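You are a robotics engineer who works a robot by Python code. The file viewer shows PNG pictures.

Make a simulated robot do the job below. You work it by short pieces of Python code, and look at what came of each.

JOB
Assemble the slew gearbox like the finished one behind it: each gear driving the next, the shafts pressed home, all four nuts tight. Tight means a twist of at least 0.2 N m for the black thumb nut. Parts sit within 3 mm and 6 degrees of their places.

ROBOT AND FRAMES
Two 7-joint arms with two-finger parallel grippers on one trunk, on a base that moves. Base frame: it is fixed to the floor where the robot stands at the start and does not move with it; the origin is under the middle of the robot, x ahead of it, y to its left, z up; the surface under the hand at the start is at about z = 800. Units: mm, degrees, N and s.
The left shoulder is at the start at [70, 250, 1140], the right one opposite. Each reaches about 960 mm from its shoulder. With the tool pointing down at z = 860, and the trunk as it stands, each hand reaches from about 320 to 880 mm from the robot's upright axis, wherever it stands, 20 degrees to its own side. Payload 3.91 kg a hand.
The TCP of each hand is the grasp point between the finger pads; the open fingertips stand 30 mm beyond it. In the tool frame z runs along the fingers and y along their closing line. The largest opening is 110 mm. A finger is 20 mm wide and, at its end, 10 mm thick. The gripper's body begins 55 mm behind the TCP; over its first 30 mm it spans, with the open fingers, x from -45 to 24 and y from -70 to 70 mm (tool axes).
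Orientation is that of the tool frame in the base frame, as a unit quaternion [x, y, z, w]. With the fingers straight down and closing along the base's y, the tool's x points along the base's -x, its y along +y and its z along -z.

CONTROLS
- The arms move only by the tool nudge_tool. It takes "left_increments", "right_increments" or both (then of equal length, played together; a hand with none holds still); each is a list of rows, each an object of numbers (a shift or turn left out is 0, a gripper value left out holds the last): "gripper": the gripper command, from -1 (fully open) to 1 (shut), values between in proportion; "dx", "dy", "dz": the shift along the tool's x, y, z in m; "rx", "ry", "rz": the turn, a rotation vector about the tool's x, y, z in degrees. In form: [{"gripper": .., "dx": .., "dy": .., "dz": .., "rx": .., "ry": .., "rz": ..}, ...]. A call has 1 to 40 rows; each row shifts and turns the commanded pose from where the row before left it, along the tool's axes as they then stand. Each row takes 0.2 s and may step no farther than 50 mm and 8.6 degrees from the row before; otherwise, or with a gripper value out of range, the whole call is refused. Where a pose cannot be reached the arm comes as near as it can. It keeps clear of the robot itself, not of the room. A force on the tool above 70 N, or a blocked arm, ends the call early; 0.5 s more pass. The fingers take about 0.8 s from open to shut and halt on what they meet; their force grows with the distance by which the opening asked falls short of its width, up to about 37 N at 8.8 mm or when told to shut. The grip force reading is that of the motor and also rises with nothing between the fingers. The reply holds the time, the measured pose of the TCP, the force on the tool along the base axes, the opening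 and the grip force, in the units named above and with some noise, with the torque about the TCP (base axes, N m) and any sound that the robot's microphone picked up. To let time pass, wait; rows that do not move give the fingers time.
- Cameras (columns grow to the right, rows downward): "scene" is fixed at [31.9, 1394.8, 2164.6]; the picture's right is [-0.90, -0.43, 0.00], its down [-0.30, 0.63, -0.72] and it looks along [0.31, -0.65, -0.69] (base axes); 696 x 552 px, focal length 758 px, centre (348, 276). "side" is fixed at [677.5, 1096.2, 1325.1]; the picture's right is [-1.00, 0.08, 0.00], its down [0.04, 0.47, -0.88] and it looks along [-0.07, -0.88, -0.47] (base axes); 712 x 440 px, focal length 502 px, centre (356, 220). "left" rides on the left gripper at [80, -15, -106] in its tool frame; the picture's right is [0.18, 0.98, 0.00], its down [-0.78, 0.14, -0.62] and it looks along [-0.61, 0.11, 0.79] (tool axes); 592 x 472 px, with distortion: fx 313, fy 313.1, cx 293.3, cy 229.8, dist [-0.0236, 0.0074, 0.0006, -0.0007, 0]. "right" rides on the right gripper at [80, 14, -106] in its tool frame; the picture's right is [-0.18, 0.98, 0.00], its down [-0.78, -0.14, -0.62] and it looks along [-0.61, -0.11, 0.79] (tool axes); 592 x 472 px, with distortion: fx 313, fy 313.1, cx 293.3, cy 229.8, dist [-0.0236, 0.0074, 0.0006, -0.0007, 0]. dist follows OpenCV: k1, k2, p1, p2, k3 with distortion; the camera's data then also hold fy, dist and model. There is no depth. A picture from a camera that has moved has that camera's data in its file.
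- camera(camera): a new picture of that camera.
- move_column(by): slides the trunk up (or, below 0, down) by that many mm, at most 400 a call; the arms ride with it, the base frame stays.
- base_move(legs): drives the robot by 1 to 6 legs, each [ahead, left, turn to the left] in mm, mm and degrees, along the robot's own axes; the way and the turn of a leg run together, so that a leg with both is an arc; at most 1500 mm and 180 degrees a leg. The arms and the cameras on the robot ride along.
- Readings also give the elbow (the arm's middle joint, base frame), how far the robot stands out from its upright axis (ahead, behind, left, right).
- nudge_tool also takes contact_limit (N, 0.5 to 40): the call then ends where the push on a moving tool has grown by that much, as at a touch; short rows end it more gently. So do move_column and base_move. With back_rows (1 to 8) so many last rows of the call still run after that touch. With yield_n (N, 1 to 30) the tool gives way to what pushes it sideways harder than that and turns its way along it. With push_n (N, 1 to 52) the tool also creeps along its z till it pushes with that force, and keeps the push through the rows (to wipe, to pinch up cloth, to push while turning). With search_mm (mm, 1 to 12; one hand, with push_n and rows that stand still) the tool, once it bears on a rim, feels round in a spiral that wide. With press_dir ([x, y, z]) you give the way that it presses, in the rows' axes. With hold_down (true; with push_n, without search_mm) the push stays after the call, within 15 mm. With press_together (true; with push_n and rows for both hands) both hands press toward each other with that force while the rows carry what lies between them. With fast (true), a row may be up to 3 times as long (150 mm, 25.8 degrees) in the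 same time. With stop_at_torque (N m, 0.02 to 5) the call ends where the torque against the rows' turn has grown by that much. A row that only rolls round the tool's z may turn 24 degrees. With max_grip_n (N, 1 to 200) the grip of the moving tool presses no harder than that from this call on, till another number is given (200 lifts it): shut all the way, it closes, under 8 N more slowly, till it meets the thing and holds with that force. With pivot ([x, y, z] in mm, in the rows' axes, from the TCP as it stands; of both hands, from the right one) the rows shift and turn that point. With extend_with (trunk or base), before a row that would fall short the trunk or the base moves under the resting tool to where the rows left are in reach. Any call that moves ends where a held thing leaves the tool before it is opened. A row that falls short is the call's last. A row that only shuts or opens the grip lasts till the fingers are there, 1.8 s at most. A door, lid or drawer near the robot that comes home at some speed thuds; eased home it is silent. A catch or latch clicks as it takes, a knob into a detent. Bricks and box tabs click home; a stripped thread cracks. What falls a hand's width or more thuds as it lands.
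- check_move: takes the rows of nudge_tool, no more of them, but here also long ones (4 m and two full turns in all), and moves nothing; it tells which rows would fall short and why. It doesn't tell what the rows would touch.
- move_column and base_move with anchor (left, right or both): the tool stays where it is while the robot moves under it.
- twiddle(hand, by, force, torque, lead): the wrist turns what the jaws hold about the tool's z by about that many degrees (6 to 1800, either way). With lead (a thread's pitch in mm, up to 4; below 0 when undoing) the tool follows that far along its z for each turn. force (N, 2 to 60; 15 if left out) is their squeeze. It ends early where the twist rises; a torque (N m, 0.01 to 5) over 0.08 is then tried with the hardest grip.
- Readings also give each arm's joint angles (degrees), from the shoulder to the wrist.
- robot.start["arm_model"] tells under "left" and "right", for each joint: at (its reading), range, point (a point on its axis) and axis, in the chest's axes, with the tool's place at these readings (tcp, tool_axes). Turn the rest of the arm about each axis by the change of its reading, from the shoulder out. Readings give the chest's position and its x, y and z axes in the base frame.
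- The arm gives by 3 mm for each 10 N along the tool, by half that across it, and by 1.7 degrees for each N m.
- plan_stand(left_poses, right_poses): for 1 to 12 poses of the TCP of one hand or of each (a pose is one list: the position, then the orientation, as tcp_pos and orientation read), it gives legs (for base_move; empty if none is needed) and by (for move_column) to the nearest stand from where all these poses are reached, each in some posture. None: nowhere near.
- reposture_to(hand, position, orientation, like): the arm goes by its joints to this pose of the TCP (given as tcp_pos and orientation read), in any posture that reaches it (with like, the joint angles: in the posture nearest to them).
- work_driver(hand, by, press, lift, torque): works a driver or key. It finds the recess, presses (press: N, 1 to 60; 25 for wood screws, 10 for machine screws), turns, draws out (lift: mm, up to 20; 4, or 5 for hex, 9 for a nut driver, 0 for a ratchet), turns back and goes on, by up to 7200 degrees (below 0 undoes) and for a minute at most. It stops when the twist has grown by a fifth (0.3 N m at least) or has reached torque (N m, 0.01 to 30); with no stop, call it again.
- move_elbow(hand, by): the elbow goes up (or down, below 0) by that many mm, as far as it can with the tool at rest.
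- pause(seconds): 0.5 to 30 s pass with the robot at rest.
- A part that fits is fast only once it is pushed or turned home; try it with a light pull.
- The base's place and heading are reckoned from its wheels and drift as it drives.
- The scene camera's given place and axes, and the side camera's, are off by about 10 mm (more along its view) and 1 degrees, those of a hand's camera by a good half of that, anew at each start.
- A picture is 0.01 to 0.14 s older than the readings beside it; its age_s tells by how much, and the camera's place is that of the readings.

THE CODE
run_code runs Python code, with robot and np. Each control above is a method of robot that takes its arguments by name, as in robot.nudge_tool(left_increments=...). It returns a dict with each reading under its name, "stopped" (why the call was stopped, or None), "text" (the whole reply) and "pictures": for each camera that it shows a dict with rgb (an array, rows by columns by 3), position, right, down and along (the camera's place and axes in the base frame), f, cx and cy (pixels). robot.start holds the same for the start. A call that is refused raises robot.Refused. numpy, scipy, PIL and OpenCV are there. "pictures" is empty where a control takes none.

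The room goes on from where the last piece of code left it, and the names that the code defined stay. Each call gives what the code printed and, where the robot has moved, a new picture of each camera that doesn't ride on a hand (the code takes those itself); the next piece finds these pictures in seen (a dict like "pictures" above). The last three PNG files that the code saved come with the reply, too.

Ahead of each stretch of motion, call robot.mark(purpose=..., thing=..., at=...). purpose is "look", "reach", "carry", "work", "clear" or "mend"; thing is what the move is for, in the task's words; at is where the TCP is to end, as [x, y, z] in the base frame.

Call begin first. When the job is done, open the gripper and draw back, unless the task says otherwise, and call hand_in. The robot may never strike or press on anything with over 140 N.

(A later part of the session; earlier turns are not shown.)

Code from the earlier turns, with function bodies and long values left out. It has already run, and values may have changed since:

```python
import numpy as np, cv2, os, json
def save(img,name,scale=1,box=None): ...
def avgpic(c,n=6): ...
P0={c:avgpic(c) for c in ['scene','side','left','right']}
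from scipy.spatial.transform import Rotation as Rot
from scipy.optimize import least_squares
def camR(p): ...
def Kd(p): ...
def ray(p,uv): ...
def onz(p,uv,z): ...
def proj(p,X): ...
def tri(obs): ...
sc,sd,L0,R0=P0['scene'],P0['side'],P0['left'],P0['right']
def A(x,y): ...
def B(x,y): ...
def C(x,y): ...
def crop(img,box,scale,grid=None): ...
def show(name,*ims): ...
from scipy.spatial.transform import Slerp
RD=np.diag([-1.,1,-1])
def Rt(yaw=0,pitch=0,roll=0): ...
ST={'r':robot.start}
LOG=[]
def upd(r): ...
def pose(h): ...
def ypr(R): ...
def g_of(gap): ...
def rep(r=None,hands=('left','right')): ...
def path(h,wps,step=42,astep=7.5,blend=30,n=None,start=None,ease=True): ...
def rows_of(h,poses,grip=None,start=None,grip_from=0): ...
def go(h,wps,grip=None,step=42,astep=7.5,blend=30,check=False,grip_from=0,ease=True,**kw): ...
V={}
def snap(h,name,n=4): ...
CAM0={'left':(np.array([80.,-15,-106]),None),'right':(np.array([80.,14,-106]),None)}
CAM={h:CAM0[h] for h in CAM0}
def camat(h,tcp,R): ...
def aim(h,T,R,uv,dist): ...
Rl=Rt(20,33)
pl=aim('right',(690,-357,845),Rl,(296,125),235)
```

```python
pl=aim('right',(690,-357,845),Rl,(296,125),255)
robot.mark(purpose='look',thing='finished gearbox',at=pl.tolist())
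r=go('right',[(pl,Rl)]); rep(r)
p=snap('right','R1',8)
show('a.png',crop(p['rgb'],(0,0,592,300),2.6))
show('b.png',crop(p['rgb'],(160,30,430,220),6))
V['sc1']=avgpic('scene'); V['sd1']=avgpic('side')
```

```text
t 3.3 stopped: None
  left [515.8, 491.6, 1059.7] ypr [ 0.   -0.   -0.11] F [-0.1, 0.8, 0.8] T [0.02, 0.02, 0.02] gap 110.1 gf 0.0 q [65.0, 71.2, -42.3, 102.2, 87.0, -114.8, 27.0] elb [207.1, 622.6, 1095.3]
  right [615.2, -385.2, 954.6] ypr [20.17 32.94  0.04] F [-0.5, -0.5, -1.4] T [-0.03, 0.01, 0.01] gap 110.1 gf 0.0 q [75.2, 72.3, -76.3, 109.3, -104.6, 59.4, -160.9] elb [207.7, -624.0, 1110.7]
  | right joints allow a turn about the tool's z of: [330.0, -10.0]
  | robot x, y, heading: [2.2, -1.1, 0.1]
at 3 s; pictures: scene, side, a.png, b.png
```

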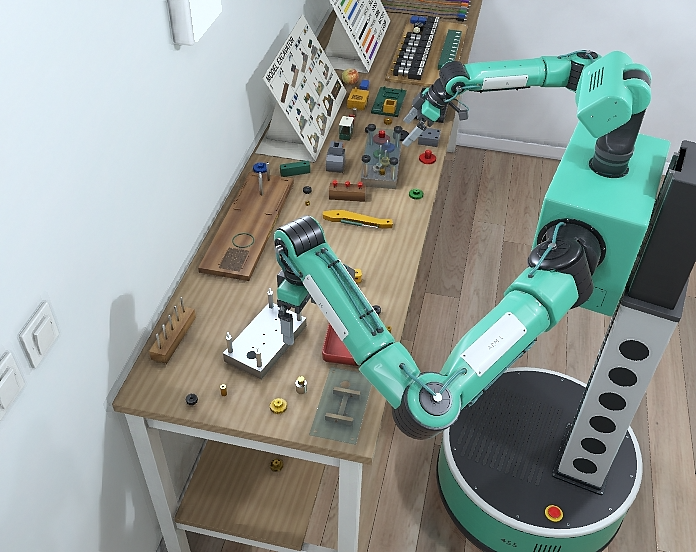

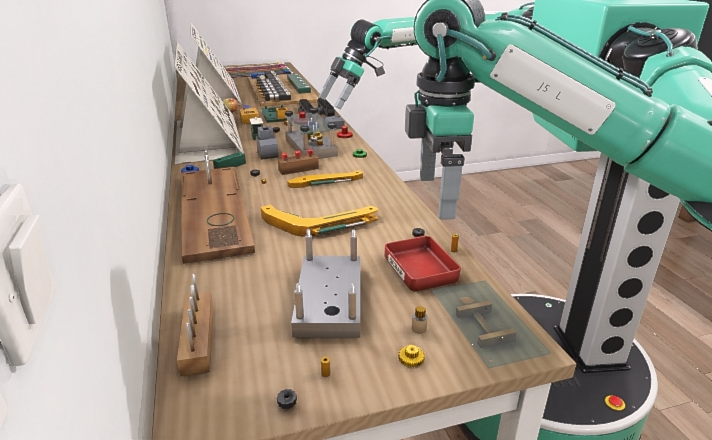

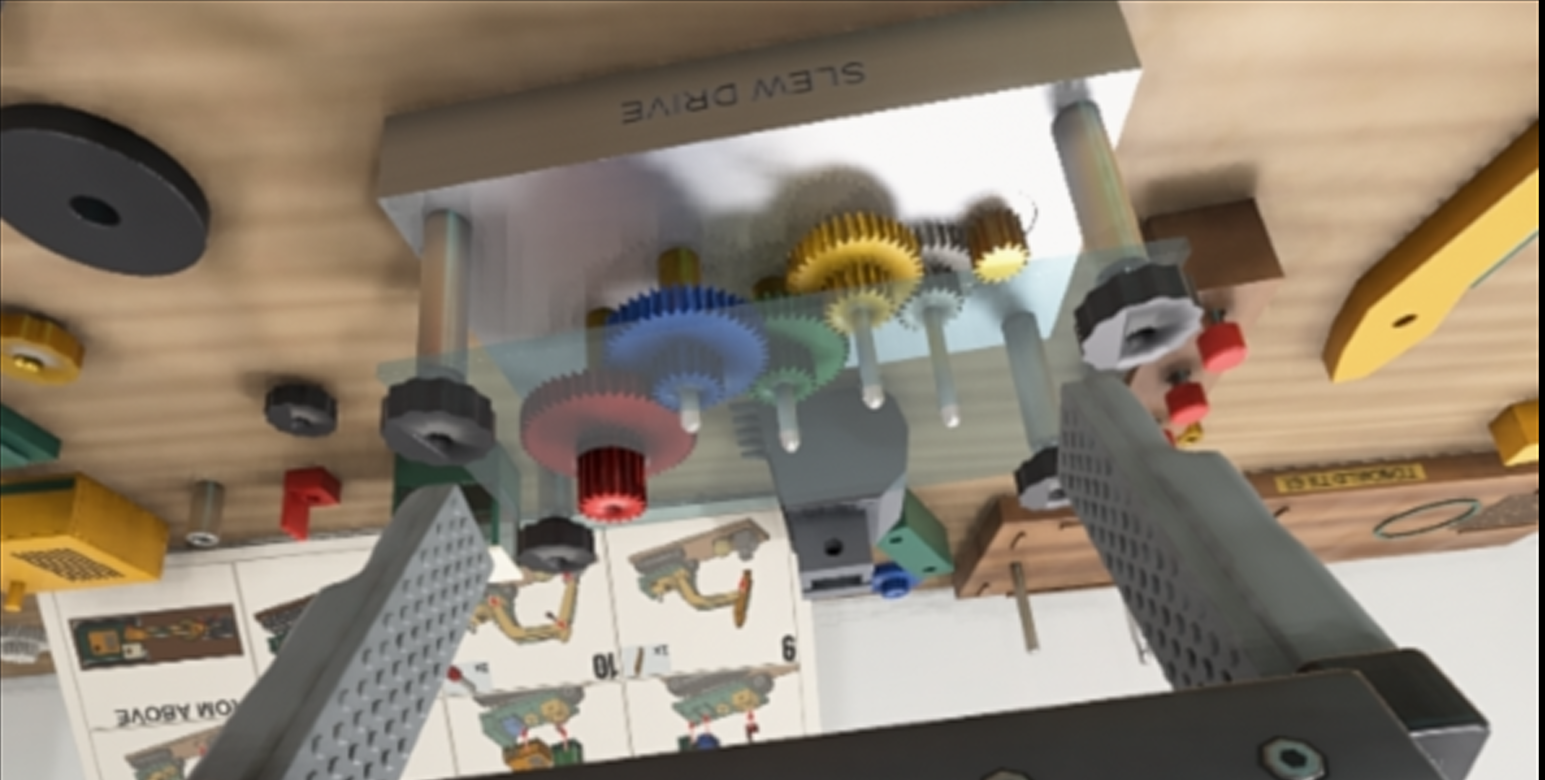

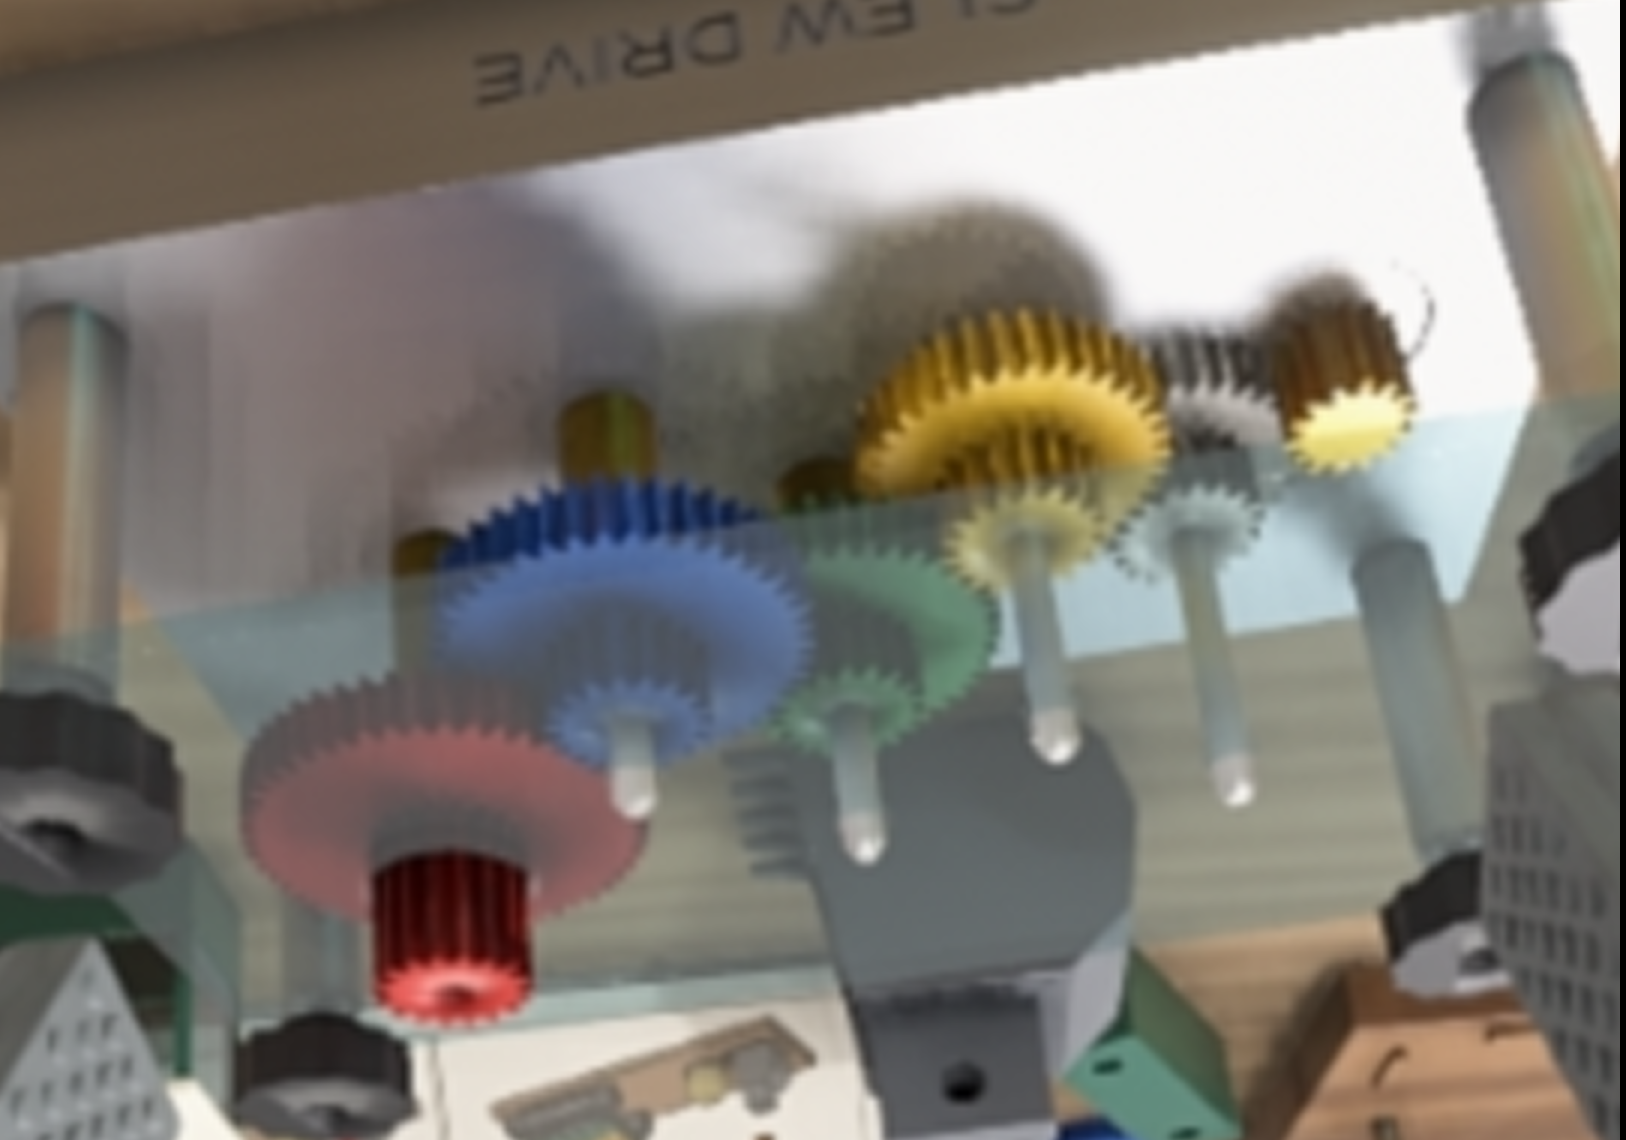

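```python
p=V['R1']
show('a.png',crop(p['rgb'],(0,170,140,290),11))
show('b.png',crop(p['rgb'],(380,130,592,270),7))
print(onz(p,(10,247),808), onz(p,(343,224),812), onz(p,(457,168),808), onz(p,(116,160),812),onz(p,(79,187),800))
save(p['rgb'][::-1,::-1].copy(),'c.png',2)
```

```text
[1079.43 -767.86  808.  ] [ 996.34 -202.9   812.  ] [ 805.15 -110.09  808.  ] [ 797.19 -519.9   812.  ] [ 878.59 -586.42  800.  ]
at 3 s; pictures: a.png, b.png, c.png
```

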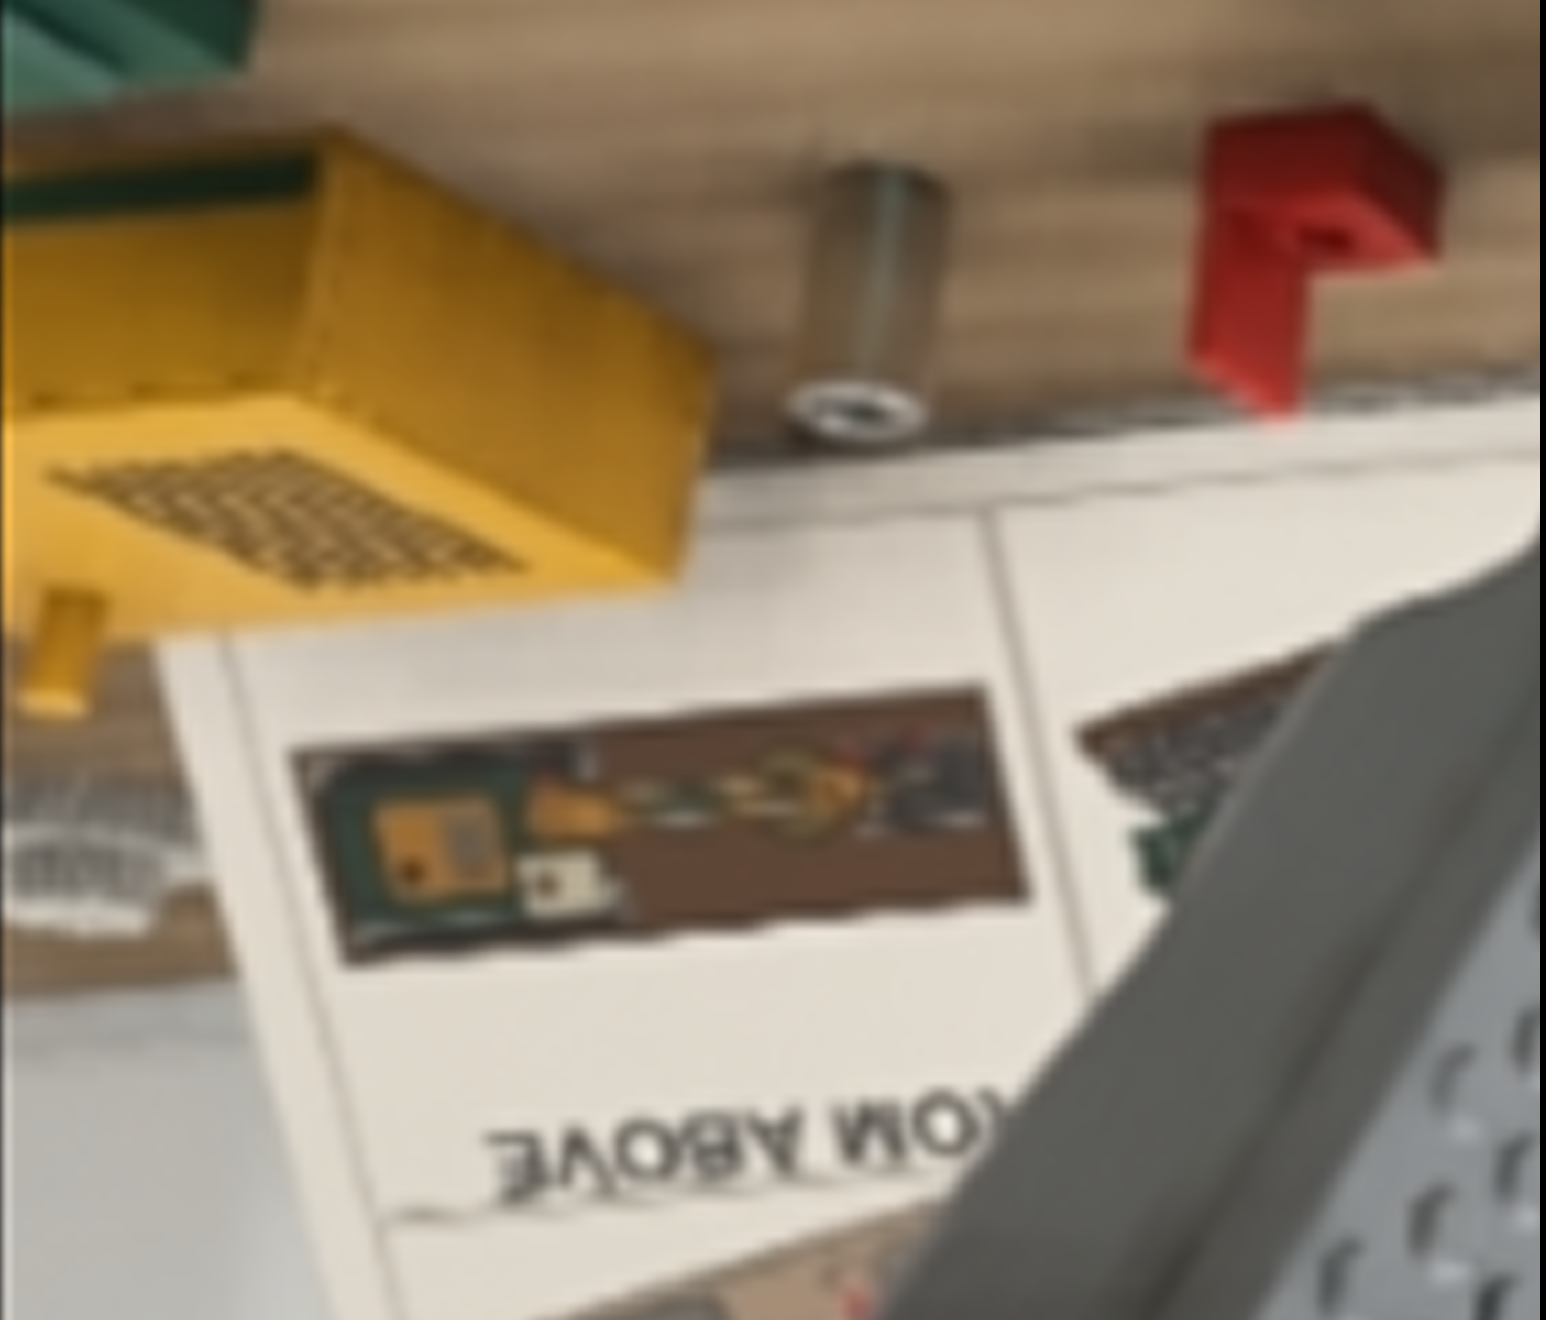

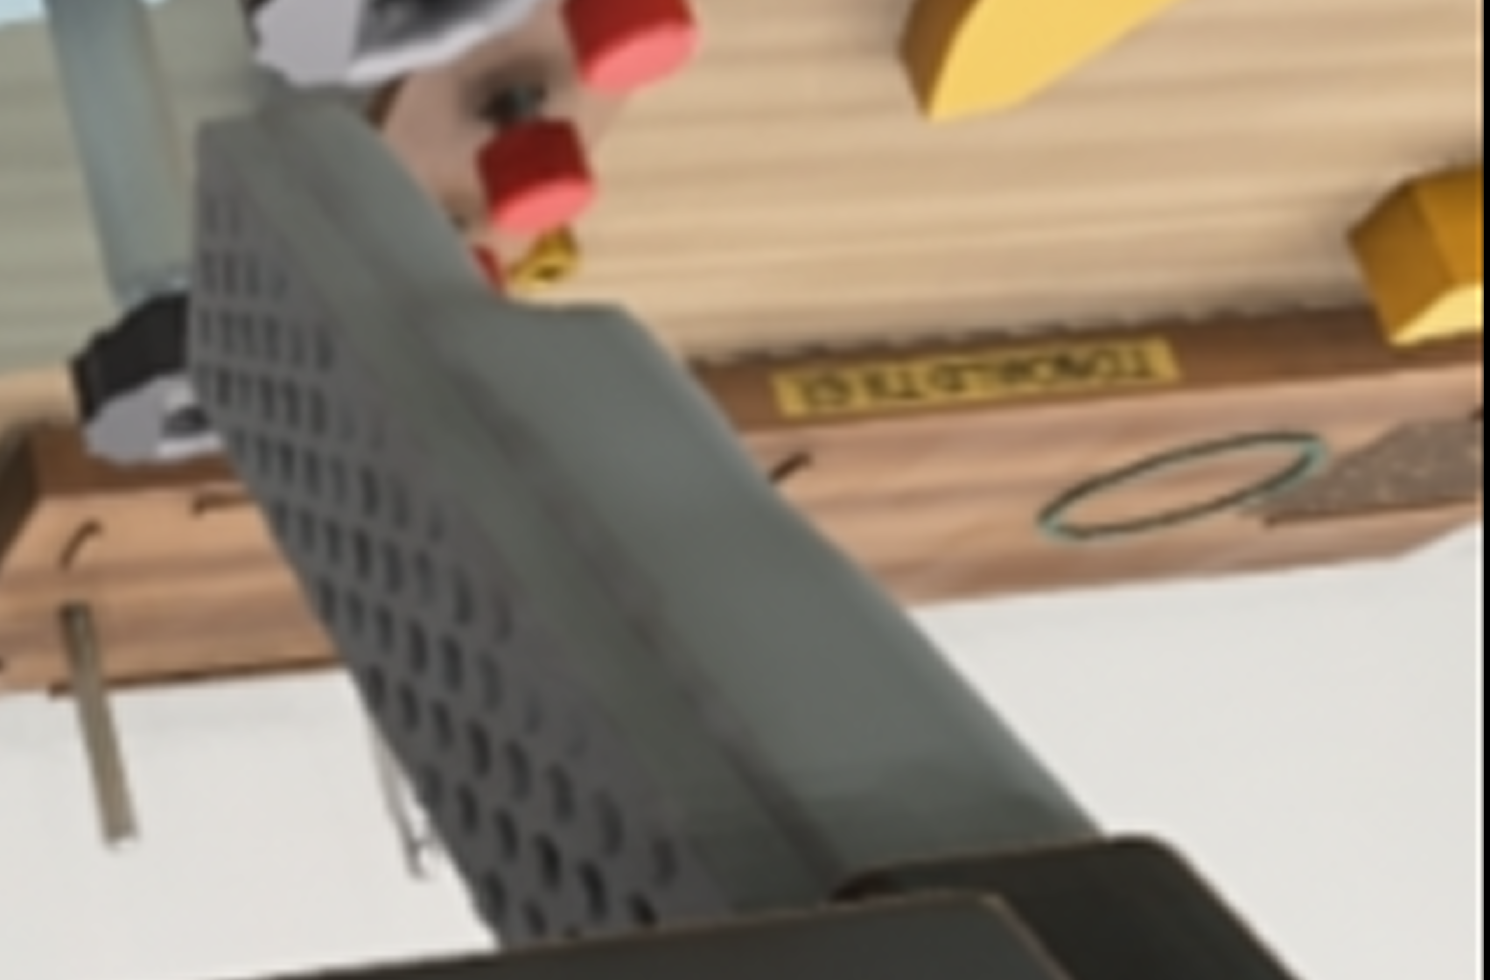

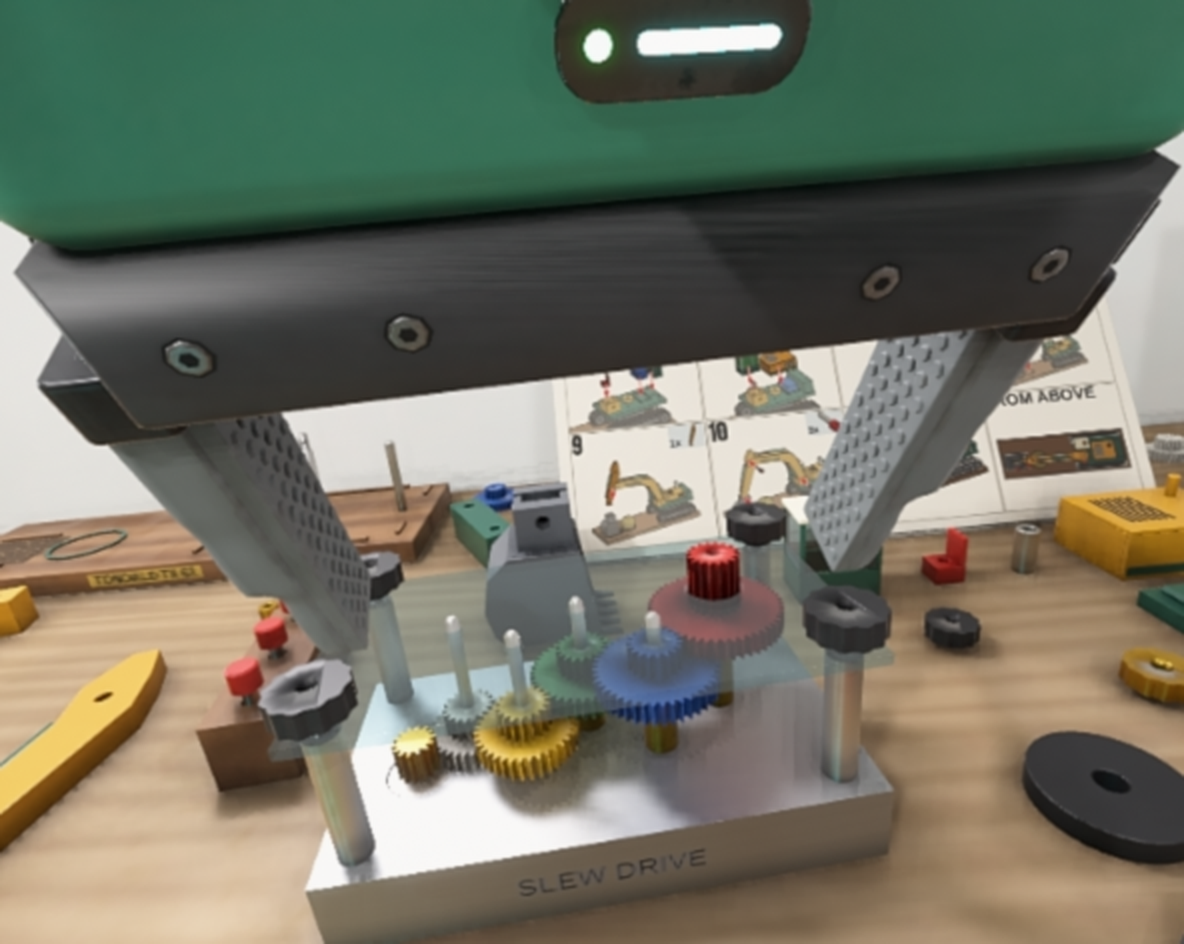

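```python
def uvc(box,s,x,y): return (box[0]+(x+.5)/s-.5, box[1]+(y+.5)/s-.5)
def mark(img,box,s,pts,col=(255,0,255),r=4):
    for u,v in pts:
        cv2.circle(img,(int(round((s*(u-box[0]+.5)-.5)*8)),int(round((s*(v-box[1]+.5)-.5)*8))),r*8,col,1,cv2.LINE_AA,3)
    return img
ims=[]
for nm in ('L0','R0'):
    p=V[nm]
    for sy in (-1,1):
        X=np.array([[10,sy*55,30],[-10,sy*55,30],[10,sy*55,0],[-10,sy*55,0],[10,sy*65,30]],float)
        uv=proj(p,p['tcp']+X@p['R'].T); print(nm,sy,uv.ravel())
        c=uv[:2].mean(0); box=(int(c[0])-25,int(c[1])-35,int(c[0])+25,int(c[1])+45); print(box)
        ims.append(mark(crop(p['rgb'],box,8),box,8,uv))
show('a.png',*ims)
```

```text
L0 -1 [181.91 152.69 183.3  189.52 160.2  185.19 163.85 225.68 159.8  149.16]
(157, 136, 207, 216)
L0 1 [406.03 189.31 391.49 220.89 426.1  225.36 407.49 259.12 424.55 192.41]
(373, 170, 423, 250)
R0 -1 [182.45 188.99 196.91 220.66 162.68 225.21 181.18 259.04 163.81 192.08]
(164, 169, 214, 249)
R0 1 [407.23 152.58 405.61 189.42 429.44 185.21 425.45 225.68 429.32 149.08]
(381, 135, 431, 215)
at 3 s; pictures: a.png
```

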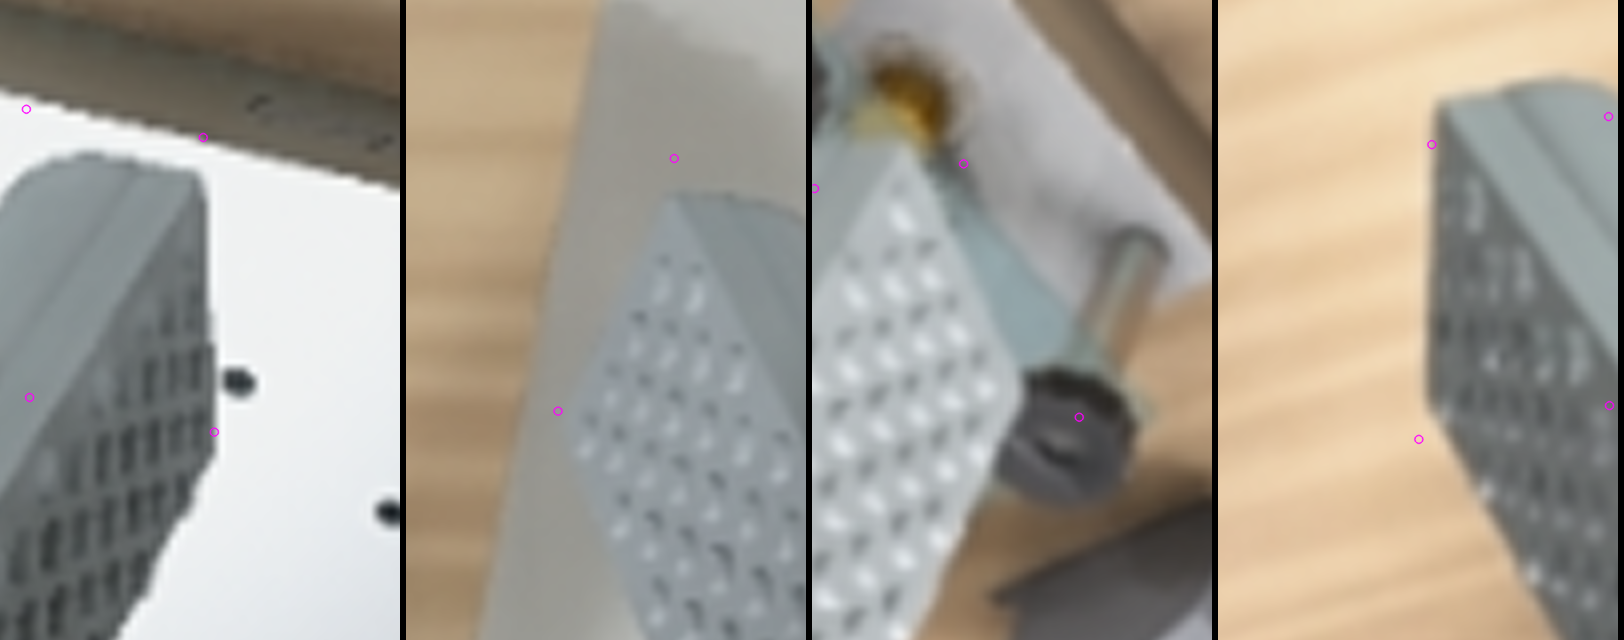

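```python
V['sc']=P0['scene']; V['sd']=P0['side']
OBS=[]   # (view,name,uv,sigma)
TOBS=[]  # (view,hand_view,toolpoint,uv,sigma)
def add(view,box,s,d,sig=0.5,off=0):
    for k,(x,y) in d.items():
        OBS[:]=[o for o in OBS if not (o[0]==view and o[1]==k)]
        OBS.append((view,k,np.array(uvc(box,s,x-off,y)),sig))
add('sc',(110,240),5,dict(yel=(841,810),mot=(955,693),sp3=(565,733),nut1=(408,790),h1=(715,537),h2=(769,517),h3=(769,471),h4=(830,452),h5=(829,397),mh=(708,574),
   pFLt=(758,655),pFLb=(757,692),pBLt=(566,566),pFRt=(981,385),stBL=(590,463),stBR=(800,243),cvBL=(1025,957),cvFL=(1211,993),cvBR=(1117,657),cvBig=(1176,718),
   s1=(235,470),s2=(267,424),s3=(297,377),s4=(326,331),s5=(357,287),sp4=(1394,438),nut2=(1333,343),r1=(251,541),r2=(281,494),r3=(311,447),r4=(341,402),r5=(371,358)))
add('sd',(160,200),4,dict(yel=(1007,597),mot=(1042,436),sp3=(661,638),nut1=(507,785),h1=(661,411),h2=(702,378),h3=(665,344),h4=(710,309),h5=(669,273),mh=(688,443),
   pFLt=(801,491),pFLb=(800,549),pBLt=(525,490),pFRt=(800,225),stBL=(554,338),stFL=(772,338),stBR=(595,120),stFR=(774,120),cvBL=(1323,640),cvFL=(1523,597),cvBR=(1121,371),cvFR=(1292,343),cvBig=(1227,400),
   s1=(110,496),s2=(116,441),s3=(123,390),s4=(129,343),s5=(134,299),sp4=(1181,142),nut2=(1034,123),r1=(131,600),r2=(136,544),r3=(141,491),r4=(146,442),r5=(152,396)))
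add('L0',(90,0),5,dict(yel=(1265,633),mot=(1010,507),sp3=(1217,1108),nut1=(1322,1239),h1=(759,1036),h2=(682,968),h3=(580,1000),h4=(484,918),mh=(843,1017),
   pFLt=(996,901),pFLb=(998,848),pFRt=(181,701),stBL=(846,1326),stFL=(920,1072),stFR=(120,896),cvBL=(1585,123),cvBR=(712,152)),0.35)
add('sc',(240,40),6,dict(mnFL=(925,720),mnBL=(756,708),mnBR=(790,518),mred=(851,550),pinB=(568,852),pinM=(645,857),pinF=(721,860),nut3=(404,893),sp1=(404,973),stkB=(588,1044),stkF=(888,1089),grn=(1057,907),red=(1130,668),blu=(123,745),mFLt=(940,845),mFLb=(936,888),gbF=(389,741)))
add('sd',(170,70),6,dict(mnFL=(970,325),mnBL=(808,345),mnBR=(714,255),mnFR=(862,237),mred=(794,255),pinB=(688,502),pinM=(765,490),pinF=(842,481),nut3=(510,606),sp1=(562,658),stkB=(806,654),stkF=(1122,614),grn=(1138,479),red=(1047,338),blu=(119,573),mFLt=(1006,456),mFLb=(1006,512),nut4=(638,350)))
add('R0',(0,60),5,dict(mnFL=(770,606),mnBL=(968,820),mnFR=(343,842),pinF=(1209,668),pinM=(1279,755),pinB=(1343,835),nut3=(1450,935),sp1=(1577,854),stkF=(1394,154),stkB=(1587,598),grn=(770,193),red=(213,447),mFLt=(861,440),mFLb=(884,400),mFRt=(408,712),mBLt=(1080,708),disc=(277,786),gbF=(1252,1095)),0.5)
add('R1',(0,0),2.6,dict(mnFL=(1145,333),mnFR=(437,440),mnBR=(553,556),mnBL=(1052,488),mred=(612,508),pinF=(1222,355),pinM=(1187,409),sp1=(1190,438),stkB=(1405,321),mFLt=(1141,68),mFRt=(378,198),mBLt=(1048,337),disc=(94,210),nut4=(303,417),blu=(897,592),gbF=(896,540)),0.7)
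for v,box,sy,a,b in (('L0',(157,136),-1,(204,175),(216,452)),('L0',(373,170),1,(263,195),(161,452)),('R0',(164,169),-1,(91,135),(212,385)),('R0',(381,135),1,(220,102),(208,402))):
    TOBS.append((v,v,np.array([10,sy*55.,30]),np.array(uvc(box,8,*a)),0.7)); TOBS.append((v,v,np.array([-10,sy*55.,30]),np.array(uvc(box,8,*b)),0.7))
TOBS.append(('sd','L0',np.array([0,62.,30]),np.array(B(1150,78)),0.8)); TOBS.append(('sc','L0',np.array([0,62.,30]),np.array(A(893,524)),1.0))
ZP={'pFLb':(800,3),'mFLb':(800,3)}
PTS={}; CAL={k:np.zeros(6) for k in ('left','right','sc','sd')}; VC={}; SC={}
for v in V.values(): v.setdefault('stand',0)
def rv(x): return Rot.from_rotvec(np.radians(x)).as_matrix()
def truepose(name,vc=None,scr=None):
    v=V[name]; tcp,R=v['tcp'],v['R']
    d=VC.get(name,np.zeros(6)) if vc is None else vc
    tcp=tcp+d[:3]; R=rv(d[3:])@R
    s=SC.get(v['stand'],np.zeros(3)) if scr is None else scr
    c=np.array([v['base'][0],v['base'][1],0]); Z=rv([0,0,s[2]])
    return Z@(tcp-c)+c+np.array([s[0],s[1],0]),Z@R
def camof(name,cal=None,vc=None,scr=None):
    v=V[name]; cal=cal or CAL
    if 'hand' in v:
        tcp,R=truepose(name,vc,scr); t,M=CAM0[v['hand']]; c=cal[v['hand']]
        W=rv(c[3:])@M@R.T; pos=tcp+R@(t+c[:3])
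    else:
        key='sc' if v['f']>700 else 'sd'; c=cal[key]; U,S,Vt=np.linalg.svd(camR(v)); W=rv(c[3:])@U@Vt; pos=np.array(v['position'])+c[:3]
    o={k:v[k] for k in ('f','cx','cy','fy','dist','rgb') if k in v}; o.update(position=pos,right=W[0],down=W[1],along=W[2]); return o
def BA(verbose=True,vsig=(0.5,0.08),ssig=(15,1.0),thr=1.5):
    cnt={}
    for o in OBS: cnt[o[1]]=cnt.get(o[1],0)+1
    names=sorted(k for k in cnt if cnt[k]>=2 or k in ZP); obs=[o for o in OBS if o[1] in names]
    views=sorted({o[0] for o in obs}|{o[0] for o in TOBS}); hv=[v for v in views if 'hand' in V[v]]
    stands=sorted({V[v]['stand'] for v in hv}-{0}); cams=list(CAL)
    for k in names:
        if k not in PTS:
            oo=[(camof(o[0]),o[2]) for o in obs if o[1]==k]
            PTS[k]=tri(oo)[0] if len(oo)>1 else onz(oo[0][0],oo[0][1],ZP[k][0])
    x0=np.concatenate([CAL[c] for c in cams]+[VC.get(v,np.zeros(6)) for v in hv]+[SC.get(s,np.zeros(3)) for s in stands]+[PTS[k] for k in names])
    idx={k:i for i,k in enumerate(names)}
    byv={v:([idx[o[1]] for o in obs if o[0]==v],np.array([o[2] for o in obs if o[0]==v]).reshape(-1,2),np.array([o[3] for o in obs if o[0]==v])) for v in views}
    def unp(x):
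        cal={c:x[6*i:6*i+6] for i,c in enumerate(cams)}; n=24
        vc={v:x[n+6*i:n+6*i+6] for i,v in enumerate(hv)}; n+=6*len(hv)
        s={v:x[n+3*i:n+3*i+3] for i,v in enumerate(stands)}; s[0]=np.zeros(3); n+=3*len(stands)
        return cal,vc,s,x[n:].reshape(-1,3)
    def f(x):
        cal,vc,s,X=unp(x); res=[]; cs={}
        for v in views:
            cs[v]=camof(v,cal,vc.get(v),s.get(V[v]['stand'])); i,uv,sg=byv[v]
            if len(i): res.append(((proj(cs[v],X[i])-uv)/sg[:,None]).ravel())
        for v,hvw,tp,uv,sg in TOBS:
            tcp,R=truepose(hvw,vc.get(hvw),s.get(V[hvw]['stand'])); res.append((proj(cs[v],tcp+R@tp)[0]-uv)/sg)
        for c in cams: res.append(cal[c]/(np.array([4,4,4,.5,.5,.5]) if c in ('left','right') else np.array([12,12,12,1,1,1.])))
        for v in hv: res.append(vc[v]/np.repeat(vsig,3))
        for k in stands: res.append(s[k]/np.array([ssig[0],ssig[0],ssig[1]]))
        for k,(z,sg) in ZP.items():
            if k in idx: res.append([(X[idx[k],2]-z)/sg])
        return np.concatenate(res)
    sol=least_squares(f,x0,loss='soft_l1',f_scale=2.,x_scale='jac',max_nfev=30)
    cal,vc,s,X=unp(sol.x); CAL.update({k:v.copy() for k,v in cal.items()}); VC.update({k:v.copy() for k,v in vc.items()}); SC.update({k:v.copy() for k,v in s.items()}); PTS.update({k:X[i].copy() for k,i in idx.items()})
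    for h in ('left','right'): CAM[h]=(CAM0[h][0]+CAL[h][:3],rv(CAL[h][3:])@CAM0[h][1])
    if verbose:
        print('cost',round(sol.cost,1),'n',len(sol.fun)); print(CAL); print({k:v for k,v in SC.items() if k})
        for o in obs:
            e=proj(camof(o[0]),PTS[o[1]])[0]-o[2]
            if np.linalg.norm(e)>thr: print('  big',o[0],o[1],e)
BA()
print({k:np.round(v,1).tolist() for k,v in PTS.items()})
```

```text
cost 44.6 n 368
{'left': array([2.24, 1.14, 1.08, 0.05, 0.5 , 0.27]), 'right': array([-4.41,  1.81,  3.99,  0.21,  0.3 ,  0.07]), 'sc': array([ -7.52,   2.03, -10.73,   0.06,  -1.34,   0.67]), 'sd': array([-0.06, -2.91, -6.29, -0.26, -0.39,  0.37])}
{}
  big sc r1 [-1.89  0.5 ]
{'blu': [1012.9, -193.2, 813.9], 'cvBL': [442.1, 582.1, 817.2], 'cvBR': [476.0, 422.2, 817.9], 'cvBig': [437.1, 443.7, 817.8], 'cvFL': [363.4, 567.5, 819.2], 'disc': [701.6, -541.0, 808.8], 'gbF': [889.1, -241.5, 827.3], 'grn': [549.2, -281.4, 815.4], 'h1': [668.8, 447.2, 826.8], 'h2': [651.7, 426.6, 827.1], 'h3': [666.1, 401.4, 826.8], 'h4': [646.0, 378.0, 827.1], 'h5': [662.8, 349.4, 827.9], 'mBLt': [710.4, -249.3, 828.0], 'mFLb': [612.5, -281.6, 801.2], 'mFLt': [613.1, -280.6, 828.3], 'mFRt': [672.8, -460.6, 826.6], 'mh': [659.2, 468.0, 826.7], 'mnBL': [704.1, -266.5, 890.7], 'mnBR': [754.1, -420.7, 891.4], 'mnFL': [627.5, -288.5, 893.1], 'mnFR': [677.7, -444.3, 893.6], 'mot': [524.1, 487.9, 838.4], 'mred': [713.0, -402.7, 894.4], 'nut1': [724.2, 617.7, 808.3], 'nut2': [468.3, 195.4, 810.3], 'nut3': [837.6, -155.4, 809.5], 'nut4': [802.5, -517.8, 810.6], 'pBLt': [721.4, 490.5, 825.5], 'pFLb': [618.2, 500.7, 800.0], 'pFLt': [617.9, 500.7, 828.1], 'pFRt': [601.5, 311.8, 827.1], 'pinB': [758.2, -174.0, 848.2], 'pinF': [691.3, -199.3, 847.5], 'pinM': [724.9, -186.8, 847.1], 'r1':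 [854.0, 550.1, 834.8], 'r2': [860.9, 511.8, 826.4], 'r3': [865.1, 481.5, 826.3], 'r4': [869.2, 451.0, 825.6], 'r5': [872.8, 420.6, 825.1], 'red': [581.1, -459.8, 830.9], 's1': [857.9, 539.8, 871.9], 's2': [861.8, 510.1, 872.0], 's3': [865.4, 480.8, 872.7], 's4': [869.2, 451.2, 873.0], 's5': [873.6, 419.9, 871.8], 'sp1': [811.4, -104.7, 805.6], 'sp3': [672.3, 570.3, 823.1], 'sp4': [410.1, 260.9, 834.3], 'stBL': [708.2, 480.0, 887.7], 'stBR': [693.2, 316.8, 888.2], 'stFL': [628.4, 487.4, 888.9], 'stFR': [614.7, 324.4, 889.5], 'stkB': [707.1, -87.5, 812.8], 'stkF': [569.9, -119.2, 813.6], 'yel': [547.2, 549.7, 815.0]}
at 3 s; pictures: none, as the robot has not moved
```

```python
def rigid2(Ap,Bp):
    Ap=np.array(Ap)[:,:2];Bp=np.array(Bp)[:,:2];a=Ap.mean(0);b=Bp.mean(0);H=(Ap-a).T@(Bp-b); th=np.arctan2(H[0,1]-H[1,0],H[0,0]+H[1,1])
    R=np.array([[np.cos(th),-np.sin(th)],[np.sin(th),np.cos(th)]]); return R,b-R@a,np.degrees(th)
R2,t2,th=rigid2([PTS[k] for k in ('stFL','stFR','stBL','stBR','pFLt','pFRt')],[PTS[k] for k in ('mnFL','mnFR','mnBL','mnBR','mFLt','mFRt')]); print(th)
c=camof('R1'); box=(160,30,430,220)
def onvert(c,uv,xy):
    o,v=ray(c,uv); t=((np.array(xy)-o[:2])@v[:2])/(v[:2]@v[:2]); X=o+t*v; return X[2],np.linalg.norm(X[:2]-xy)
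MS={k:R2@PTS[k][:2]+t2 for k in ('mh','h1','h2','h3','h4','h5')}
for k,pt,nm in (('mh',(1350,427),'motor top'),('h1',(1190,528),'white pin top'),('h1',(1238,790),'shaft tip'),('h2',(1027,535),'yel pin top'),('h2',(1056,748),'tip'),('h3',(850,712),'grn pin top'),('h3',(864,848),'tip'),('h4',(629,722),'blu pin top'),('h4',(635,800),'tip'),('h5',(455,993),'red top')):
    print(nm,onvert(c,uvc(box,6,*pt),MS[k]))
def circ(X,r,n=60):
    a=np.linspace(0,2*np.pi,n,endpoint=False); return np.array(X)+r*np.stack([np.cos(a),np.sin(a),0*a],1)
im=crop(c['rgb'],box,6)
z0=827.5
for i,(k,rw) in enumerate(zip(('h1','h2','h3','h4','h5'),(16,19,21,23,25))):
    zb=z0+8*i
    mark(im,box,6,proj(c,circ([*MS[k],zb+7],rw,30)),(255,0,255),2)
    mark(im,box,6,proj(c,circ([*MS[k],zb+15],9.5,16)),(0,255,255),2)
    mark(im,box,6,proj(c,circ([*MS[k],z0],5,12)),(255,255,0),2)
show('a.png',im)
```

```text
22.919765423
motor top (np.float64(841.8106307069546), np.float64(0.506298868765417))
white pin top (np.float64(844.424728437966), np.float64(1.3000765522445155))
shaft tip (np.float64(883.0068928815602), np.float64(0.7640022592709652))
yel pin top (np.float64(853.4648954718069), np.float64(1.1708364934385278))
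tip (np.float64(883.0041039886928), np.float64(0.4869952950351133))
grn pin top (np.float64(863.2571369115155), np.float64(1.1229687701517086))
tip (np.float64(882.9278890333136), np.float64(0.8252526823472974))
blu pin top (np.float64(872.0056944061782), np.float64(0.7122013036855007))
tip (np.float64(882.5828160752878), np.float64(0.7399351358386337))
red top (np.float64(894.282035070002), np.float64(0.3066180394636763))
at 3 s; pictures: a.png
```

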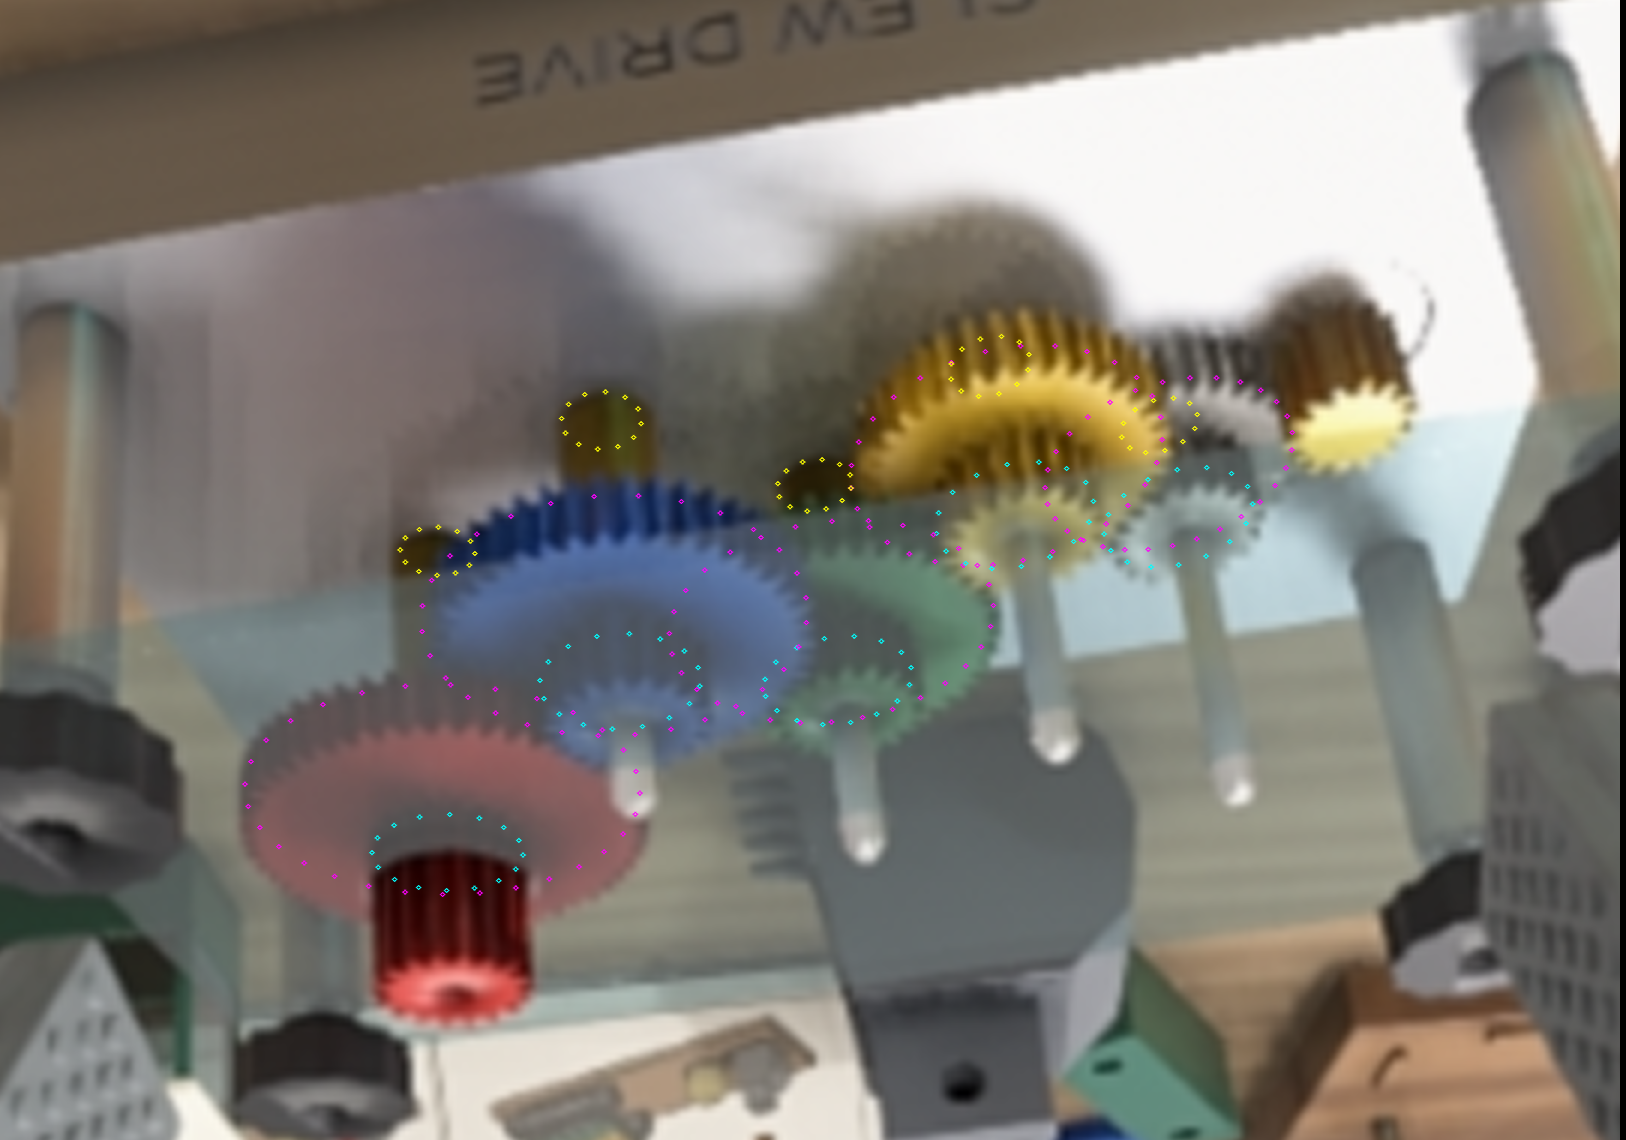

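```python
csc,csd,cR1,cR0,cL0=[camof(k) for k in ('sc','sd','R1','R0','L0')]
e1=onz(csc,A(1311,1091),799); e0=onz(csc,A(12,822),799); e2=onz(csc,uvc((300,0),6,1093,5),799); e3=onz(csd,uvc((170,55),10,1195,72),799)
print('front-left corner',e1,'back-left',e0,'front far',e2,e3)
U=(e2-e1)[:2]; U/=np.linalg.norm(U); N=np.array([-U[1],U[0]]); print(U,N,np.degrees(np.arctan2(N[1],N[0])))
def tb(X): return np.array([(np.array(X)[:2]-e1[:2])@U,(np.array(X)[:2]-e1[:2])@N])
print('robot',tb([0,0]),'back',tb(e0))
wg=onz(cR1,uvc((0,170),11,72,915),816); print('white',wg,tb(wg))
print('wall at R1',tb(onz(cR1,uvc((0,170),11,100,995),799)), tb(onz(cR1,uvc((380,130),7,900,605),815)))
for nm,uv in (('poster1 front-left',uvc((240,40),6,452,727)),('poster1 front-right',uvc((240,40),6,640,315)),('poster1 back-left',uvc((240,40),6,92,682)),('poster2 front-left',uvc((240,40),6,772,197)),('apple',uvc((240,40),6,662,235))):
    X=onz(csc,uv,799 if nm!='apple' else 820); print(nm,X,tb(X))
for nm,a,b in (('p1 top-left',uvc((240,40),6,135,228),(175.5,67)),('p1 top-right',(303,15.5),(177.5,43)),('apple',uvc((240,40),6,662,220),uvc((170,55),10,608,497))):
    X,r=tri([(csc,np.array(a)),(csd,np.array(b))]); print(nm,X,tb(X),r)
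for k in ('blu','nut3','nut4','sp1','grn','red','s1','s5','h1','h5','sp4','nut2','cvFL','nut1','mred'): print(k,tb(PTS[k]))
print(tb(onz(csc,(452,148),0)), 'shelf corner', [ (z,tb(onz(csc,uvc((110,400),5,952,752),z))) for z in (250,300,350)])
im=crop(V['sc1']['rgb'],(300,0,480,170),8); show('a.png',im)
```

```text
front-left corner [312.14 579.73 799.  ] back-left [873.86 701.36 799.  ] front far [  775.21 -1626.87   799.  ] [  800.87 -1712.     799.  ]
[ 0.21 -0.98] [0.98 0.21] 11.851652451705194
robot [ 503.27 -424.55] back [ -3.67 574.72]
white [1094.47 -778.11  816.  ] [1489.57  486.78]
wall at R1 [1567.66  577.89] [575.52 544.67]
poster1 front-left [ 884.21 -299.92  799.  ] [978.39 379.21]
poster1 front-right [ 968.28 -706.81  799.  ] [1393.87  377.92]
poster1 back-left [1065.97 -251.97  799.  ] [968.79 566.94]
poster2 front-left [ 955.19 -864.41  799.  ] [1545.43  332.74]
apple [ 979.66 -760.21  820.  ] [1448.47  378.09]
p1 top-left [1030.17 -265.66 1057.34] [974.84 529.09] [array([0.7, 0.7]), array([-1. , -0.6])]
p1 top-right [1116.12 -679.47 1052.32] [1397.47  528.23] [array([-0., -0.]), array([0.1, 0. ])]
apple [ 982.29 -767.18  824.61] [1455.83  379.23] [array([0.2, 0.2]), array([-0.2, -0.2])]
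blu [900.39 527.11]
nut3 [827.37 363.32]
nut4 [1174.86  254.44]
sp1 [772.42 348.01]
grn [891.48  55.12]
red [1072.63   49.71]
s1 [151.16 525.92]
s5 [271.75 516.7 ]
h1 [202.96 321.84]
h5 [297.41 295.84]
sp4 [332.16  30.4 ]
nut2 [408.23  73.89]
cvFL [22.5 47.7]
nut1 [ 47.44 411.11]
mred [1043.82  190.58]
[2342.37   39.23] shelf corner [(250, array([ 29.2 , 172.39])), (300, array([  5.88, 164.87])), (350, array([-17.44, 157.35]))]
at 3 s; pictures: a.png
```

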